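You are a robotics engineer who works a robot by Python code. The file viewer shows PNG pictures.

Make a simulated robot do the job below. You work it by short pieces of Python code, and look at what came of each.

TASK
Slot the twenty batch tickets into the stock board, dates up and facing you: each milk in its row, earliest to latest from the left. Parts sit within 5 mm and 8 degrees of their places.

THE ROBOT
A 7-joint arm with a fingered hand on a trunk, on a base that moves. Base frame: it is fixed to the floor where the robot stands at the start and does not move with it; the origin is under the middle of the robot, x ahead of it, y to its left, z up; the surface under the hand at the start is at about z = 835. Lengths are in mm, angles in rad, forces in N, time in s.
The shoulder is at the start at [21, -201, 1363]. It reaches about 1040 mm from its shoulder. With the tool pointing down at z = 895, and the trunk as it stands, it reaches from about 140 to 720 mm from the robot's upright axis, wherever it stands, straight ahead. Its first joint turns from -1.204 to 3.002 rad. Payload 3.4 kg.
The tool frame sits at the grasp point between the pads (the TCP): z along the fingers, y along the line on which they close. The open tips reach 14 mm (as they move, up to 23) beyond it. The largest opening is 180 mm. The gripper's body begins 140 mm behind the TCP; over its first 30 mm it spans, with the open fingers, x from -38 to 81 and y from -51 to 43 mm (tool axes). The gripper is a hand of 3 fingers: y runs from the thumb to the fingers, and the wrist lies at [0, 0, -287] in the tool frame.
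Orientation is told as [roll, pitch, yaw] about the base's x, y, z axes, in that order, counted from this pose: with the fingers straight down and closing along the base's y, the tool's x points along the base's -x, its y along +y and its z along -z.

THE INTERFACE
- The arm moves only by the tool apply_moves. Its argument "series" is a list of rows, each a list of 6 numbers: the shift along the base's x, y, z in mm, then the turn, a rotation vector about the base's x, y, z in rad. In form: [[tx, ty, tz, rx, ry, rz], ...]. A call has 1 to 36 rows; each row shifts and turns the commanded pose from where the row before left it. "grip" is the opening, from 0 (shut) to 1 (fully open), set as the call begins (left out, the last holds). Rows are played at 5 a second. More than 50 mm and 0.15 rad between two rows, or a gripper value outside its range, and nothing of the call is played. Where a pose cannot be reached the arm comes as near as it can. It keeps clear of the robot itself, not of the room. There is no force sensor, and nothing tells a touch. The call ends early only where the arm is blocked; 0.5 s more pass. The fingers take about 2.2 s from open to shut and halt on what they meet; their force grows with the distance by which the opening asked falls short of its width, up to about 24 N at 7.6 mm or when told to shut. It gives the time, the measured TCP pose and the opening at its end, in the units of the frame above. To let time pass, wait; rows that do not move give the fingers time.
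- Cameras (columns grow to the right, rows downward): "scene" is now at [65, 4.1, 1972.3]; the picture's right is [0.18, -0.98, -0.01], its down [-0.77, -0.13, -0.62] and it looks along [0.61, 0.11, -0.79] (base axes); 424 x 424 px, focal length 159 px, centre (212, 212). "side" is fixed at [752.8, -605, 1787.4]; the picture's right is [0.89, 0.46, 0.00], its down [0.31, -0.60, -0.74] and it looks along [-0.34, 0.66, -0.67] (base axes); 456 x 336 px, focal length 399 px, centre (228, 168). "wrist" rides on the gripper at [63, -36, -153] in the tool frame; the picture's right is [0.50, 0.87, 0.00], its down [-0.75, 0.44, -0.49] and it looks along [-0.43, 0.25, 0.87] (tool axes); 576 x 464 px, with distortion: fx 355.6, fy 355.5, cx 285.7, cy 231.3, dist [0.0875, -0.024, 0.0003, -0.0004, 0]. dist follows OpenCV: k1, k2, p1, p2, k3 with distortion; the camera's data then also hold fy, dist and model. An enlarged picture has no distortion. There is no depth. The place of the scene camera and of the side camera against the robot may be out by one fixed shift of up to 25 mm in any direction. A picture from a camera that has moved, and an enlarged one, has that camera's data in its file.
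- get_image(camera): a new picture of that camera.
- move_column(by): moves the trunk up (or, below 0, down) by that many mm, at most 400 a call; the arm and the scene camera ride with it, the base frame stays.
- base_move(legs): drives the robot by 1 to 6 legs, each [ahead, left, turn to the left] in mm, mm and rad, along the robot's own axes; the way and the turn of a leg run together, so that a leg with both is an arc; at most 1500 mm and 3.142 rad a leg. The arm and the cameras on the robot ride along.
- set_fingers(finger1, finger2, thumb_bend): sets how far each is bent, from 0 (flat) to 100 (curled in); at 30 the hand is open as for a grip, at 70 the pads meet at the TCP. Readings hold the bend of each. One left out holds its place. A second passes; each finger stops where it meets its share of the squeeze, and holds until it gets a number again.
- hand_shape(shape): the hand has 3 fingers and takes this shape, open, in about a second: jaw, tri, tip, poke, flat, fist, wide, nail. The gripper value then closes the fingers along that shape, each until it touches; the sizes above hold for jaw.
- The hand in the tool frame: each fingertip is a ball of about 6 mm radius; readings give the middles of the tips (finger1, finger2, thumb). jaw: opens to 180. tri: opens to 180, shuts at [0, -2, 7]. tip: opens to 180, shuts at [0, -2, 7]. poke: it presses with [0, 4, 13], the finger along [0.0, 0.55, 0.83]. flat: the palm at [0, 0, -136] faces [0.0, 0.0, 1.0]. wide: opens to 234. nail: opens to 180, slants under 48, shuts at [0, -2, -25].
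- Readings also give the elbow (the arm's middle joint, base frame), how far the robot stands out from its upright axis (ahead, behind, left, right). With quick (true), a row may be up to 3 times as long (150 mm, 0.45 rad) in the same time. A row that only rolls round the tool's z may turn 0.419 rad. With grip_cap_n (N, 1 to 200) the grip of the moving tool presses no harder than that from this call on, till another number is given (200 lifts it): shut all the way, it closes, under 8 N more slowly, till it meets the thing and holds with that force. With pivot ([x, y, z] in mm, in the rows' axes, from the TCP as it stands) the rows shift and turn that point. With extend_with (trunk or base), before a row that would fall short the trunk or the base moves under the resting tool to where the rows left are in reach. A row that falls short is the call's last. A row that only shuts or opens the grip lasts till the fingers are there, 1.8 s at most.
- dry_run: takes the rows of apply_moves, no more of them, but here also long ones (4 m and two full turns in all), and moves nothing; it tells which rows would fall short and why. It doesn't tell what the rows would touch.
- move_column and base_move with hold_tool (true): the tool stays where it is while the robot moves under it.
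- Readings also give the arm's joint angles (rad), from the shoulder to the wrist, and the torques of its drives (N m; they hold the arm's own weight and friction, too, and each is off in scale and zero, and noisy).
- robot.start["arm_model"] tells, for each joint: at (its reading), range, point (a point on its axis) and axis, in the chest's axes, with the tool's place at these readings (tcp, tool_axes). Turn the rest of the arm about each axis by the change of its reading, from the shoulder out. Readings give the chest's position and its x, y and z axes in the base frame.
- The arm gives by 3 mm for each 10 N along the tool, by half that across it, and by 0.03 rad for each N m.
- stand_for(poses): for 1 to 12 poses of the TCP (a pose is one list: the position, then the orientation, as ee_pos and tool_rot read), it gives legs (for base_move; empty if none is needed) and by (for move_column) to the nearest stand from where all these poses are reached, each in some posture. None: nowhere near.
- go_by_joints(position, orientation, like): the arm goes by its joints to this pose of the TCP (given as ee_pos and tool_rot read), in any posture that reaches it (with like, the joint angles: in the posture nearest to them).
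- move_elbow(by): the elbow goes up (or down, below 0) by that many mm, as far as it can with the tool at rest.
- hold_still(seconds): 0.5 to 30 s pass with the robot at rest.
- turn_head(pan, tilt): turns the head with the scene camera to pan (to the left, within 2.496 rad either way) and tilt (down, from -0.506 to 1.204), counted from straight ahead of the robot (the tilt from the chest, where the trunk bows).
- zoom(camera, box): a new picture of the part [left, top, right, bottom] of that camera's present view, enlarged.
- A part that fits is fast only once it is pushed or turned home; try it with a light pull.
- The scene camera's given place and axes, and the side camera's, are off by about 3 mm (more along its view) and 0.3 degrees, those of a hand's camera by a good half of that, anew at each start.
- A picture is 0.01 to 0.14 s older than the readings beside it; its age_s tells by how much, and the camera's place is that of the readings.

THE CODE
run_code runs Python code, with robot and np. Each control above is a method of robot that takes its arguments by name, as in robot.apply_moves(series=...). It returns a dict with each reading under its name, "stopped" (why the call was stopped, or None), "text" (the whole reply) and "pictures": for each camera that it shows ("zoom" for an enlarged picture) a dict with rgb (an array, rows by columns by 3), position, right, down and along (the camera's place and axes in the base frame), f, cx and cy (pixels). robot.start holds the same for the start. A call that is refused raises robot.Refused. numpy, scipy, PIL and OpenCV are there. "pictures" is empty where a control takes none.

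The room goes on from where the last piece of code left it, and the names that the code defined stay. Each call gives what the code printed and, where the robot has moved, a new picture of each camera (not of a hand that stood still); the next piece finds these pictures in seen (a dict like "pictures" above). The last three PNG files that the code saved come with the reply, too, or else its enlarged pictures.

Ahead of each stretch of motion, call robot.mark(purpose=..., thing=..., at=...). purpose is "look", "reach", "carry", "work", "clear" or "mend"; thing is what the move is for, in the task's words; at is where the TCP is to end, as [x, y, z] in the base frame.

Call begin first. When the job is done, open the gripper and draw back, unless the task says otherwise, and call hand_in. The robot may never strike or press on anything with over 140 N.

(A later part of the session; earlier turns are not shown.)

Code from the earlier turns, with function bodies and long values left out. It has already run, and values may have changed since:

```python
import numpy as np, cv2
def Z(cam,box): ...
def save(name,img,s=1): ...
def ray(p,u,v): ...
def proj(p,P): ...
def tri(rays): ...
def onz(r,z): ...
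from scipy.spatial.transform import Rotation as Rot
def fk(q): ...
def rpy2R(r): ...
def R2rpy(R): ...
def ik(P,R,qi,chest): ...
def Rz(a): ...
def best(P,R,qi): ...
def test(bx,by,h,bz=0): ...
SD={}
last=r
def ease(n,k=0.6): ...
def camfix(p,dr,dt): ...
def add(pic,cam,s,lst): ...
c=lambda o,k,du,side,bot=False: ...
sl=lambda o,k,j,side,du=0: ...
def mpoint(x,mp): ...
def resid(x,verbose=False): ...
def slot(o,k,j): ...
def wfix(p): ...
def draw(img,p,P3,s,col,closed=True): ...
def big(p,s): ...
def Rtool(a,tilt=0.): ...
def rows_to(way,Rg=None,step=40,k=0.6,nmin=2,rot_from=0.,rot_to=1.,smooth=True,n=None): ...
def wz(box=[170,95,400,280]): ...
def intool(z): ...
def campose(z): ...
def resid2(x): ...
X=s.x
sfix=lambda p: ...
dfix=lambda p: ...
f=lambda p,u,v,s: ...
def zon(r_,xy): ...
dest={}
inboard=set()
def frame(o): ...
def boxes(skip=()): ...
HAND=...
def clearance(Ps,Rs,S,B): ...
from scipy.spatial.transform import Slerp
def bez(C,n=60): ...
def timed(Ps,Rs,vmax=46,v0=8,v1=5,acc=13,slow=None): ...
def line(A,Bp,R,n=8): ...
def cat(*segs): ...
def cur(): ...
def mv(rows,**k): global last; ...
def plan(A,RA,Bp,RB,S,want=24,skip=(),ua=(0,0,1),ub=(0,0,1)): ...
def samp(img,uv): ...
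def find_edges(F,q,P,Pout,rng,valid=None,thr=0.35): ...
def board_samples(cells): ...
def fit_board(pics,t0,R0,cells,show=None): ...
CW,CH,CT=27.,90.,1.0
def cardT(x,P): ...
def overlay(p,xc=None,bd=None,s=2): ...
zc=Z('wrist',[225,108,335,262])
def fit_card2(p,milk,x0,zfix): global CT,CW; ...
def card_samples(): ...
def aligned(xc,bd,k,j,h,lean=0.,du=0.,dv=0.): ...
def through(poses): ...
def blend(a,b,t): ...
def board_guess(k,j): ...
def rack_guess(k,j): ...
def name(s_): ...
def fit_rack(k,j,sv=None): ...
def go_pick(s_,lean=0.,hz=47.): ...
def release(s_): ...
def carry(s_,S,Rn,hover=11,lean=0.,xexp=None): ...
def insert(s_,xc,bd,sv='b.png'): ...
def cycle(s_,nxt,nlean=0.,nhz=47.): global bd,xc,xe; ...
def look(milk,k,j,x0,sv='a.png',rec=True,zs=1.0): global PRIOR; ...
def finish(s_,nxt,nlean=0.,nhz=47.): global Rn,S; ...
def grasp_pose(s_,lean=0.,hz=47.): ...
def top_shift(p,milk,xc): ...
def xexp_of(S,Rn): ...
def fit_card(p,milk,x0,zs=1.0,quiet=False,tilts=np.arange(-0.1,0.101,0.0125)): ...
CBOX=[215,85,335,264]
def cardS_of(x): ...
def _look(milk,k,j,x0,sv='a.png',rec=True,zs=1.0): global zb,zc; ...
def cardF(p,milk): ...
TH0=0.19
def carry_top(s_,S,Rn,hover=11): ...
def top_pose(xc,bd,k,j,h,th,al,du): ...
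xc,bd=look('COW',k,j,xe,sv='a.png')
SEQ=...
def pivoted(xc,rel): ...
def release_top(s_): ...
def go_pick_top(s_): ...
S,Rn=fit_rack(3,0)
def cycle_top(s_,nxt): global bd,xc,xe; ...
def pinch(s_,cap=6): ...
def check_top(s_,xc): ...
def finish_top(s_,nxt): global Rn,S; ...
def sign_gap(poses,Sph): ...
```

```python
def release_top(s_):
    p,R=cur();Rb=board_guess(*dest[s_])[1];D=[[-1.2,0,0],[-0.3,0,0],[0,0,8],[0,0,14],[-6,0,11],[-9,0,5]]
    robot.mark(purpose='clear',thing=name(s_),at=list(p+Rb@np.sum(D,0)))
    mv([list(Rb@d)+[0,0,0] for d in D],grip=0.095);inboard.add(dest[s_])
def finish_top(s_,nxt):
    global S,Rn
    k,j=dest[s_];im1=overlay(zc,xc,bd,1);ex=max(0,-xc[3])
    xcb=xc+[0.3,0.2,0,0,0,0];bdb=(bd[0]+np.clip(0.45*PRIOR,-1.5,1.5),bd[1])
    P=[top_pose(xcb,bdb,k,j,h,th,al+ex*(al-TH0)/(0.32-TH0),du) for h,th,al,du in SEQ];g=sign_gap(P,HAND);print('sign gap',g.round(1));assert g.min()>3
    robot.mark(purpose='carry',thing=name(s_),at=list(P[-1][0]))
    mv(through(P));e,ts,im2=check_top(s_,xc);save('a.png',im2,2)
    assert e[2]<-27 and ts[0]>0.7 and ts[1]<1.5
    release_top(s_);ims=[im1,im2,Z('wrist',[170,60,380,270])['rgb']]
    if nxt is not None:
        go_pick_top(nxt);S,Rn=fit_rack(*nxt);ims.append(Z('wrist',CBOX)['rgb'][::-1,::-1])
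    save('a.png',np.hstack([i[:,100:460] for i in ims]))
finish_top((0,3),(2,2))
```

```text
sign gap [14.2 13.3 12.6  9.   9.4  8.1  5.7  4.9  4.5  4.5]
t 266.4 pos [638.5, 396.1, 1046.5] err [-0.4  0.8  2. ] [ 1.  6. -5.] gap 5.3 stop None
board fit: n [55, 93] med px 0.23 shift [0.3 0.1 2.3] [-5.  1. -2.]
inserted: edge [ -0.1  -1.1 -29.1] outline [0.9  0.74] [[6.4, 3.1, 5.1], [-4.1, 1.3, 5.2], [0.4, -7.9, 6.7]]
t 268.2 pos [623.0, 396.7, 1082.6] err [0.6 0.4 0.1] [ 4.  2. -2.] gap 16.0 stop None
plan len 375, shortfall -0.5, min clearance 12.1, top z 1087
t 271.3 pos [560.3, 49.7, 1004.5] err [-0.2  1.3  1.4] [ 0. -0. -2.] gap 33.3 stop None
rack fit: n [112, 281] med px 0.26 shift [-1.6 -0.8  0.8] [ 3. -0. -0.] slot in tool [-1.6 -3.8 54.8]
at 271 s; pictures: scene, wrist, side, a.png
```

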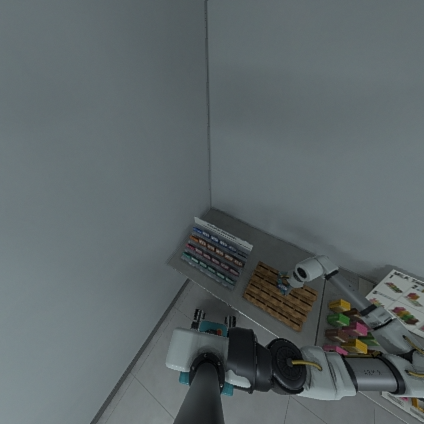

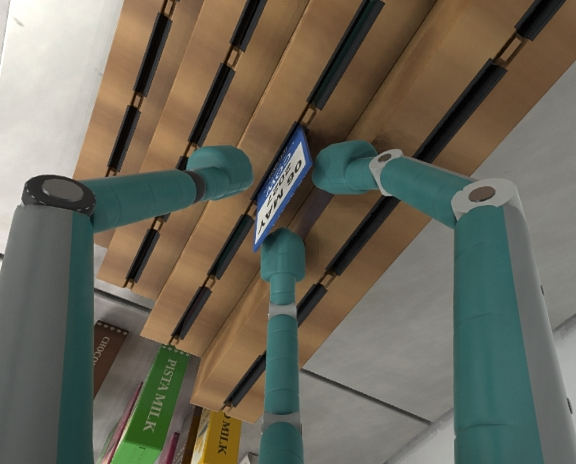

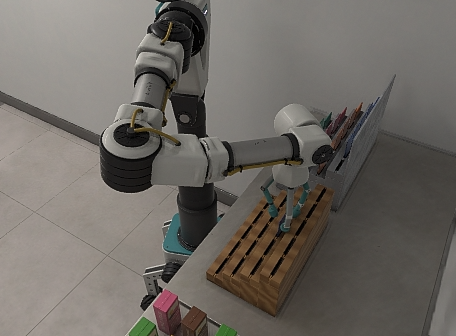

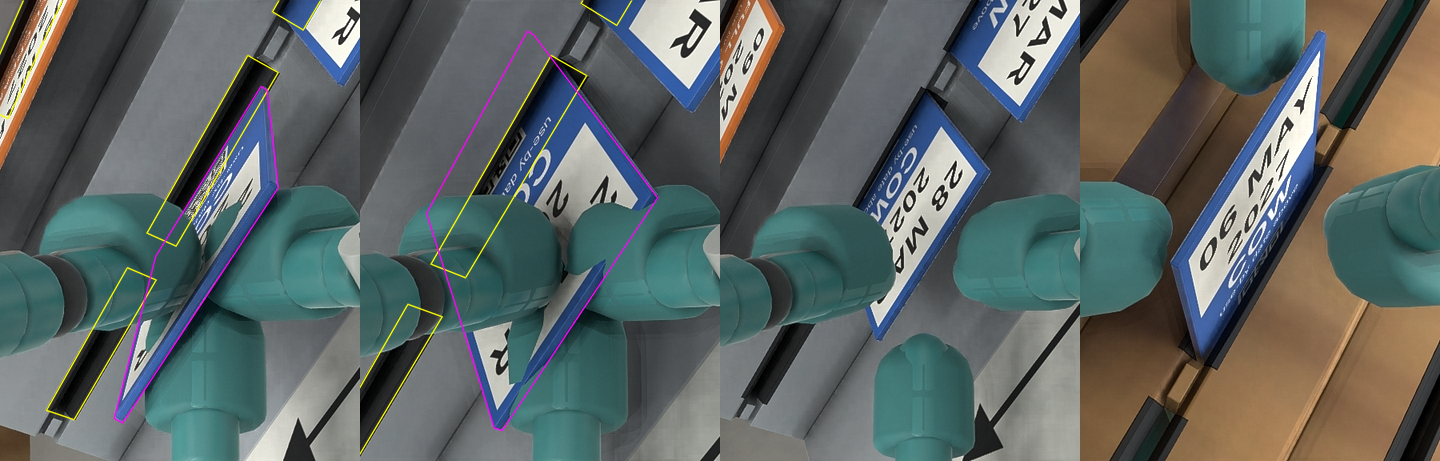

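```python
cycle_top((2,2),None)
```

```text
t 273.0 pos [560.2, 49.9, 1004.2] err [-0.3  1.5  1.1] [ 0. -0. -2.] gap 0.8 stop None
tips [[4.7, 4.4, 7.1], [-3.7, 3.2, 7.1], [-0.1, -6.8, 6.9]]
plan len 325, shortfall -0.0, min clearance 10.4, top z 1120
t 276.4 pos [616.3, 329.2, 1084.6] err [-0.4 -0.6 -0.5] [ 1. -2. -5.] gap 0.7 stop None
tips [[4.7, 4.4, 7.1], [-3.7, 3.2, 7.1], [-0.1, -6.8, 6.9]]
board fit: n [47, 57] med px 0.17 shift [ 1.2  0.5 -3.3] [-19.  -4.  -1.]
card fit: score 0.70 n [14, 16, 20, 12] med px 0.16 [-1.6 -2.7 -4.5] [ 4. 17.  4.]
lower edge from slot (depth,left,up) [-1.4  0.   6.2] turn deg [ 1.2 -9.8 -0.2]
sign gap [17.7 16.8 16.1 14.6 12.7  9.2  6.6  5.7  5.3  5.3]
t 278.9 pos [629.2, 329.6, 1048.1] err [-0.7 -0.1  0.2] [-1.  2. -4.] gap 0.7 stop None
board fit: n [35, 42] med px 0.12 shift [0.5 0.2 0.6] [-5. -2. -1.]
inserted: edge [ -0.1  -0.5 -29. ] outline [0.9  0.62] [[4.7, 4.4, 7.1], [-4.0, 4.3, 7.0], [-0.1, -6.8, 6.9]]
t 280.5 pos [611.7, 330.4, 1085.7] err [-1.5 -0.5 -0.1] [ 0. -3. -5.] gap 17.8 stop None
at 281 s; pictures: scene, wrist, side, a.png
```

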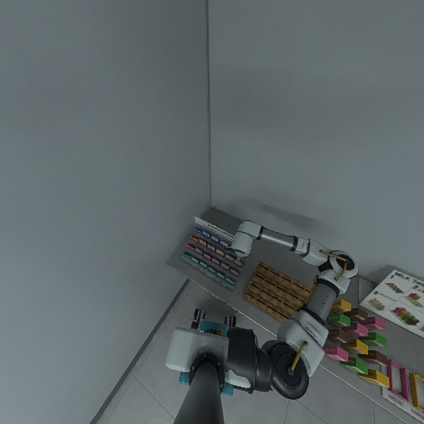

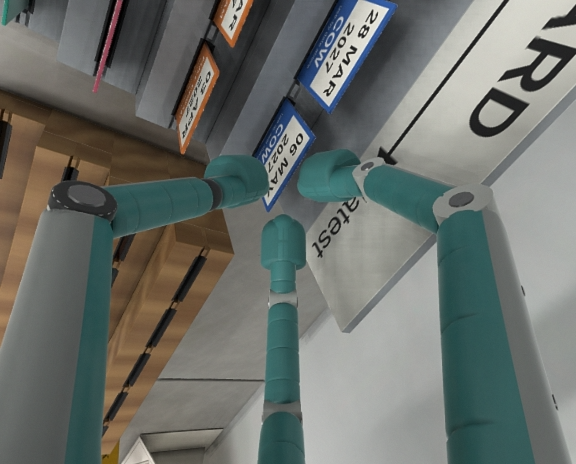

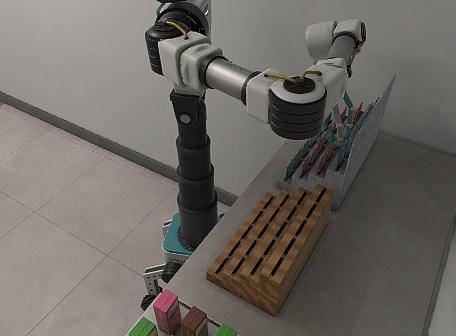

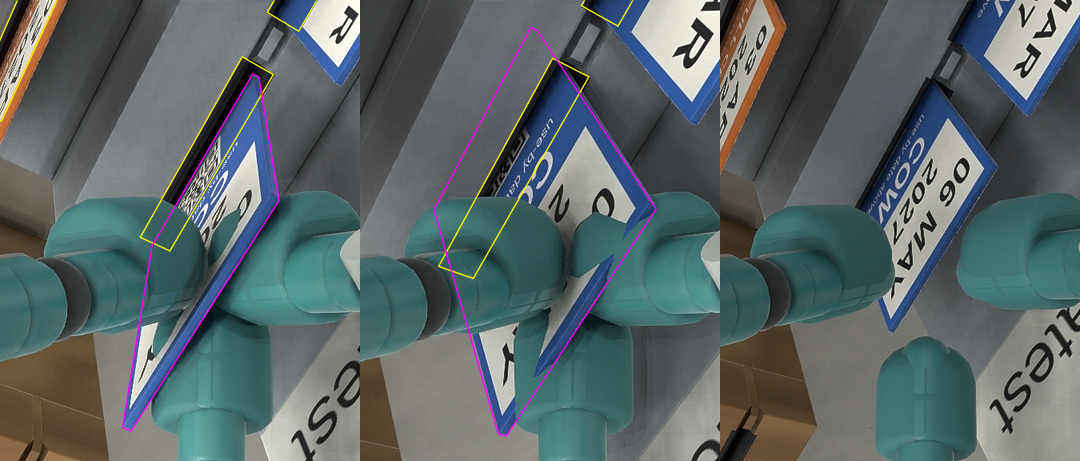

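```python
p,R=cur();E_=np.array([490,110,1190.]);RE=Rtool(X[7],0.15)
Ps=bez([p,p+[-50,-5,45],E_+[10,90,-15],E_],40);Rs=Slerp([0,1],Rot.from_matrix([R,RE]))(np.linspace(0,1,40)).as_matrix()
rows=timed(Ps,Rs,v0=12);print(len(rows),robot.dry_run(series=rows)['text'][:60])
robot.mark(purpose='clear',thing='stock board',at=list(E_))
mv(rows,grip=1.0,grip_cap_n=200)
zf=Z('scene',[178,214,256,292]);zg=Z('side',[272,95,392,205])
def ov(z,fx,s):
    img=big(z,s);q=fx(z)
    return img,q
save('a.png',zf['rgb'],2.5);save('b.png',zg['rgb'],2.5)
```

```text
10 every row is in reach
fingertips at the last pose, as now be
t 283.0 pos [489.4, 109.9, 1191.1] err [-0.6 -0.1  1.1] [ 4. -4. -2.] gap 180.0 stop None
at 283 s; pictures: scene, wrist, side, a.png, b.png
```

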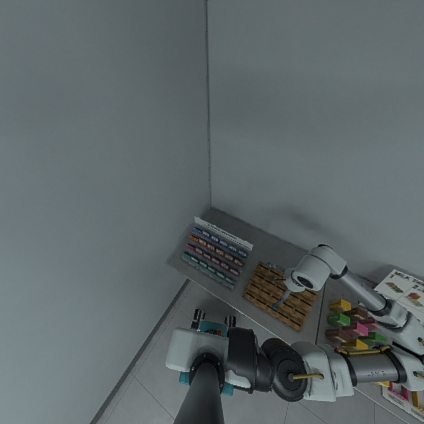

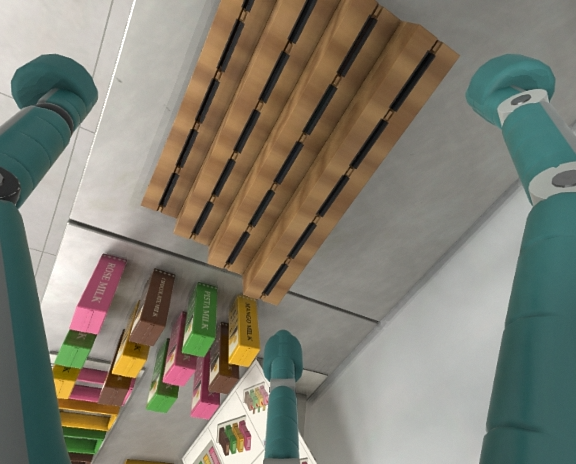

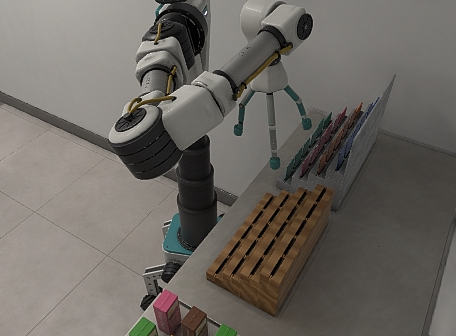

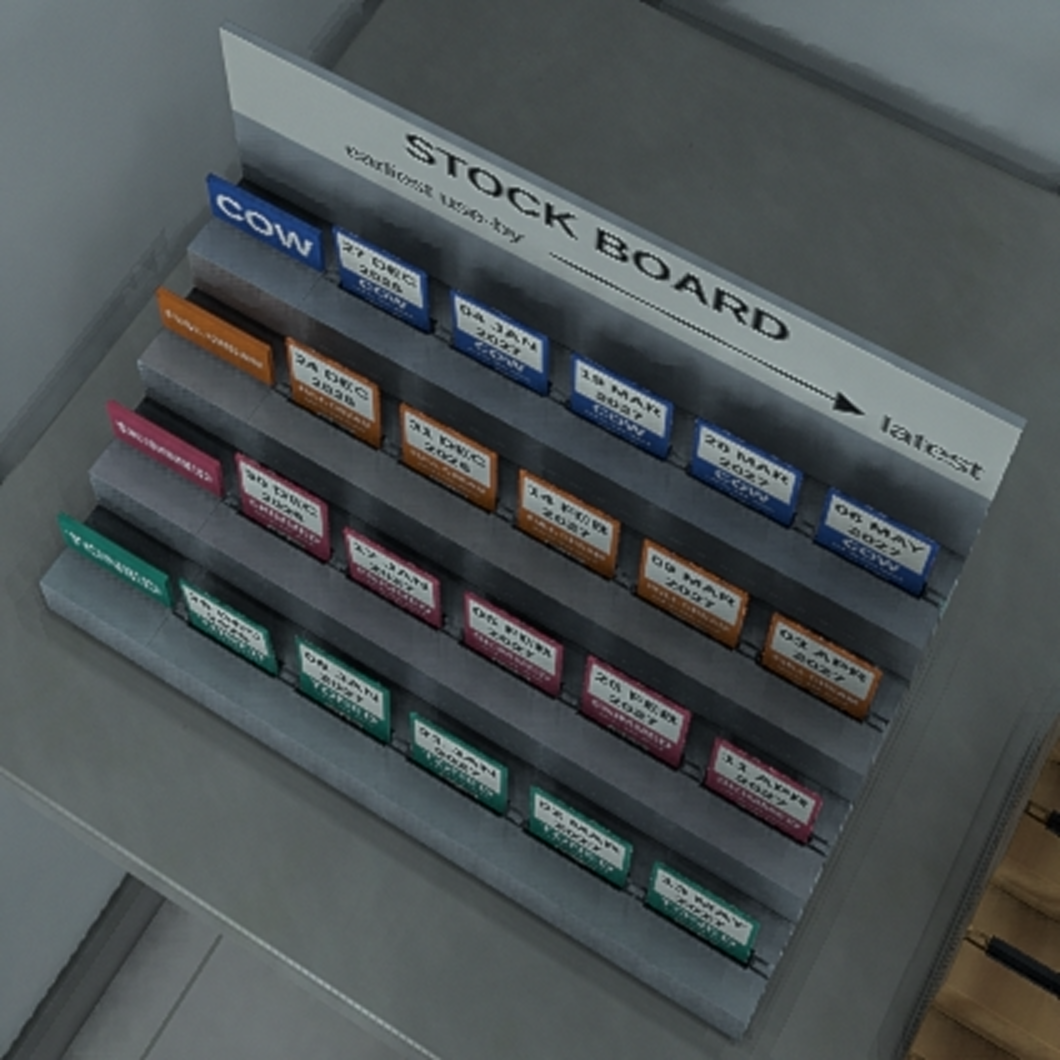

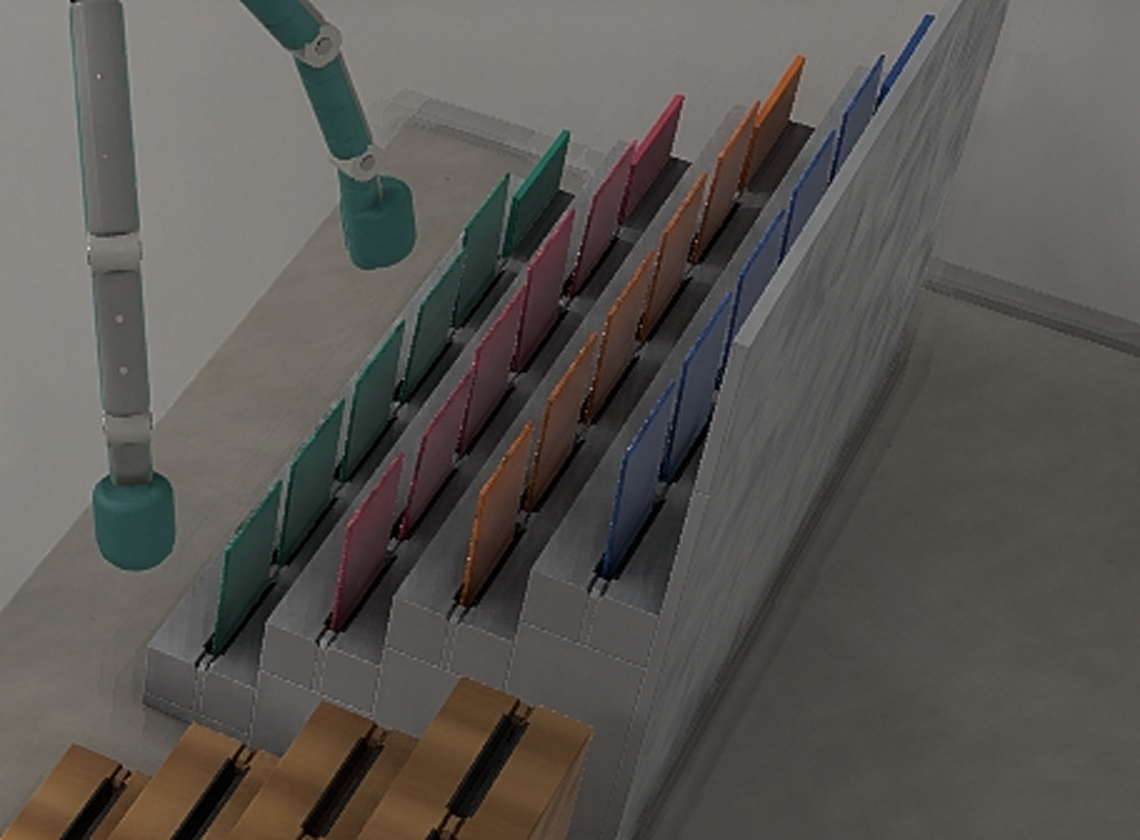

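```python
tb0=X[4:7]-np.array([-5.5,-0.8,-1.5]);Rb0=Rz(X[7]-0.006)
C_={0:[(508,174),(462,252),(403,321),(342,398),(279,480)],1:[(634,141),(573,208),(519,290),(468,374),(401,453)],2:[(758,101),(704,173),(652,252),(594,334),(530,421)],3:[(883,56),(835,130),(783,210),(731,293),(672,384)]}
for k in range(4):
    out=[]
    for j,uv in enumerate(C_[k]):
        o,d=f(dfix(zg),*uv,2.5);o=Rb0.T@(o-tb0);d=Rb0.T@d;t=((2-j)*68+26.3-o[1])/d[1];P=o+t*d
        out.append('(u %.1f, h %.1f)'%(P[0]-52*k,P[2]-40*k))
    print(k,*out)
a=Z('side',[200,225,276,281]);print('rack picture change',np.abs(a['rgb'][250:,:120].astype(float)-SD['r1']['rgb'][250:,:120]).mean())
zc_=Z('scene',[300,285,424,409]);save('a.png',zc_['rgb'],1.5)
```

```text
0 (u -3.9, h 56.5) (u 0.5, h 53.6) (u -1.0, h 56.3) (u -1.4, h 57.4) (u -0.9, h 58.9)
1 (u 0.8, h 56.4) (u -3.8, h 57.2) (u -2.7, h 54.3) (u 1.0, h 54.1) (u -1.5, h 57.1)
2 (u 0.3, h 57.0) (u -1.6, h 56.7) (u -1.0, h 56.2) (u -1.7, h 56.3) (u -3.1, h 56.4)
3 (u -3.7, h 57.5) (u -3.9, h 57.4) (u -4.3, h 56.7) (u -3.6, h 57.7) (u -3.9, h 57.3)
rack picture change 18.513985788113693
at 283 s; pictures: a.png
```

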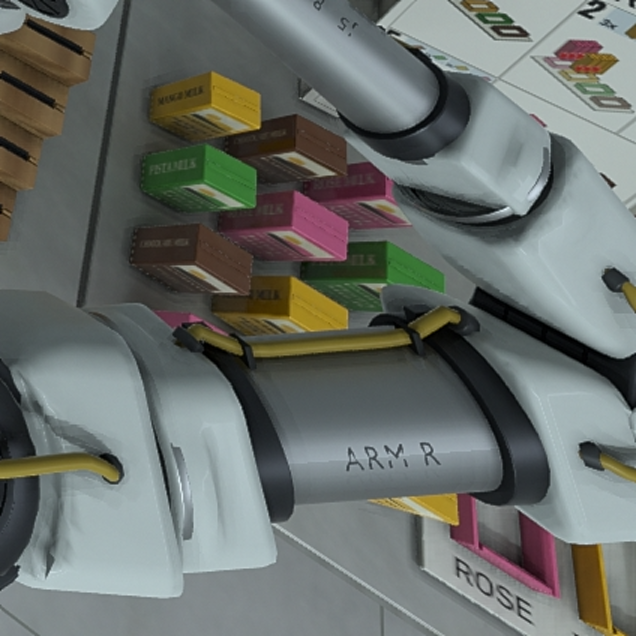

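Request:
hand_in()

```text
Handed in.
```

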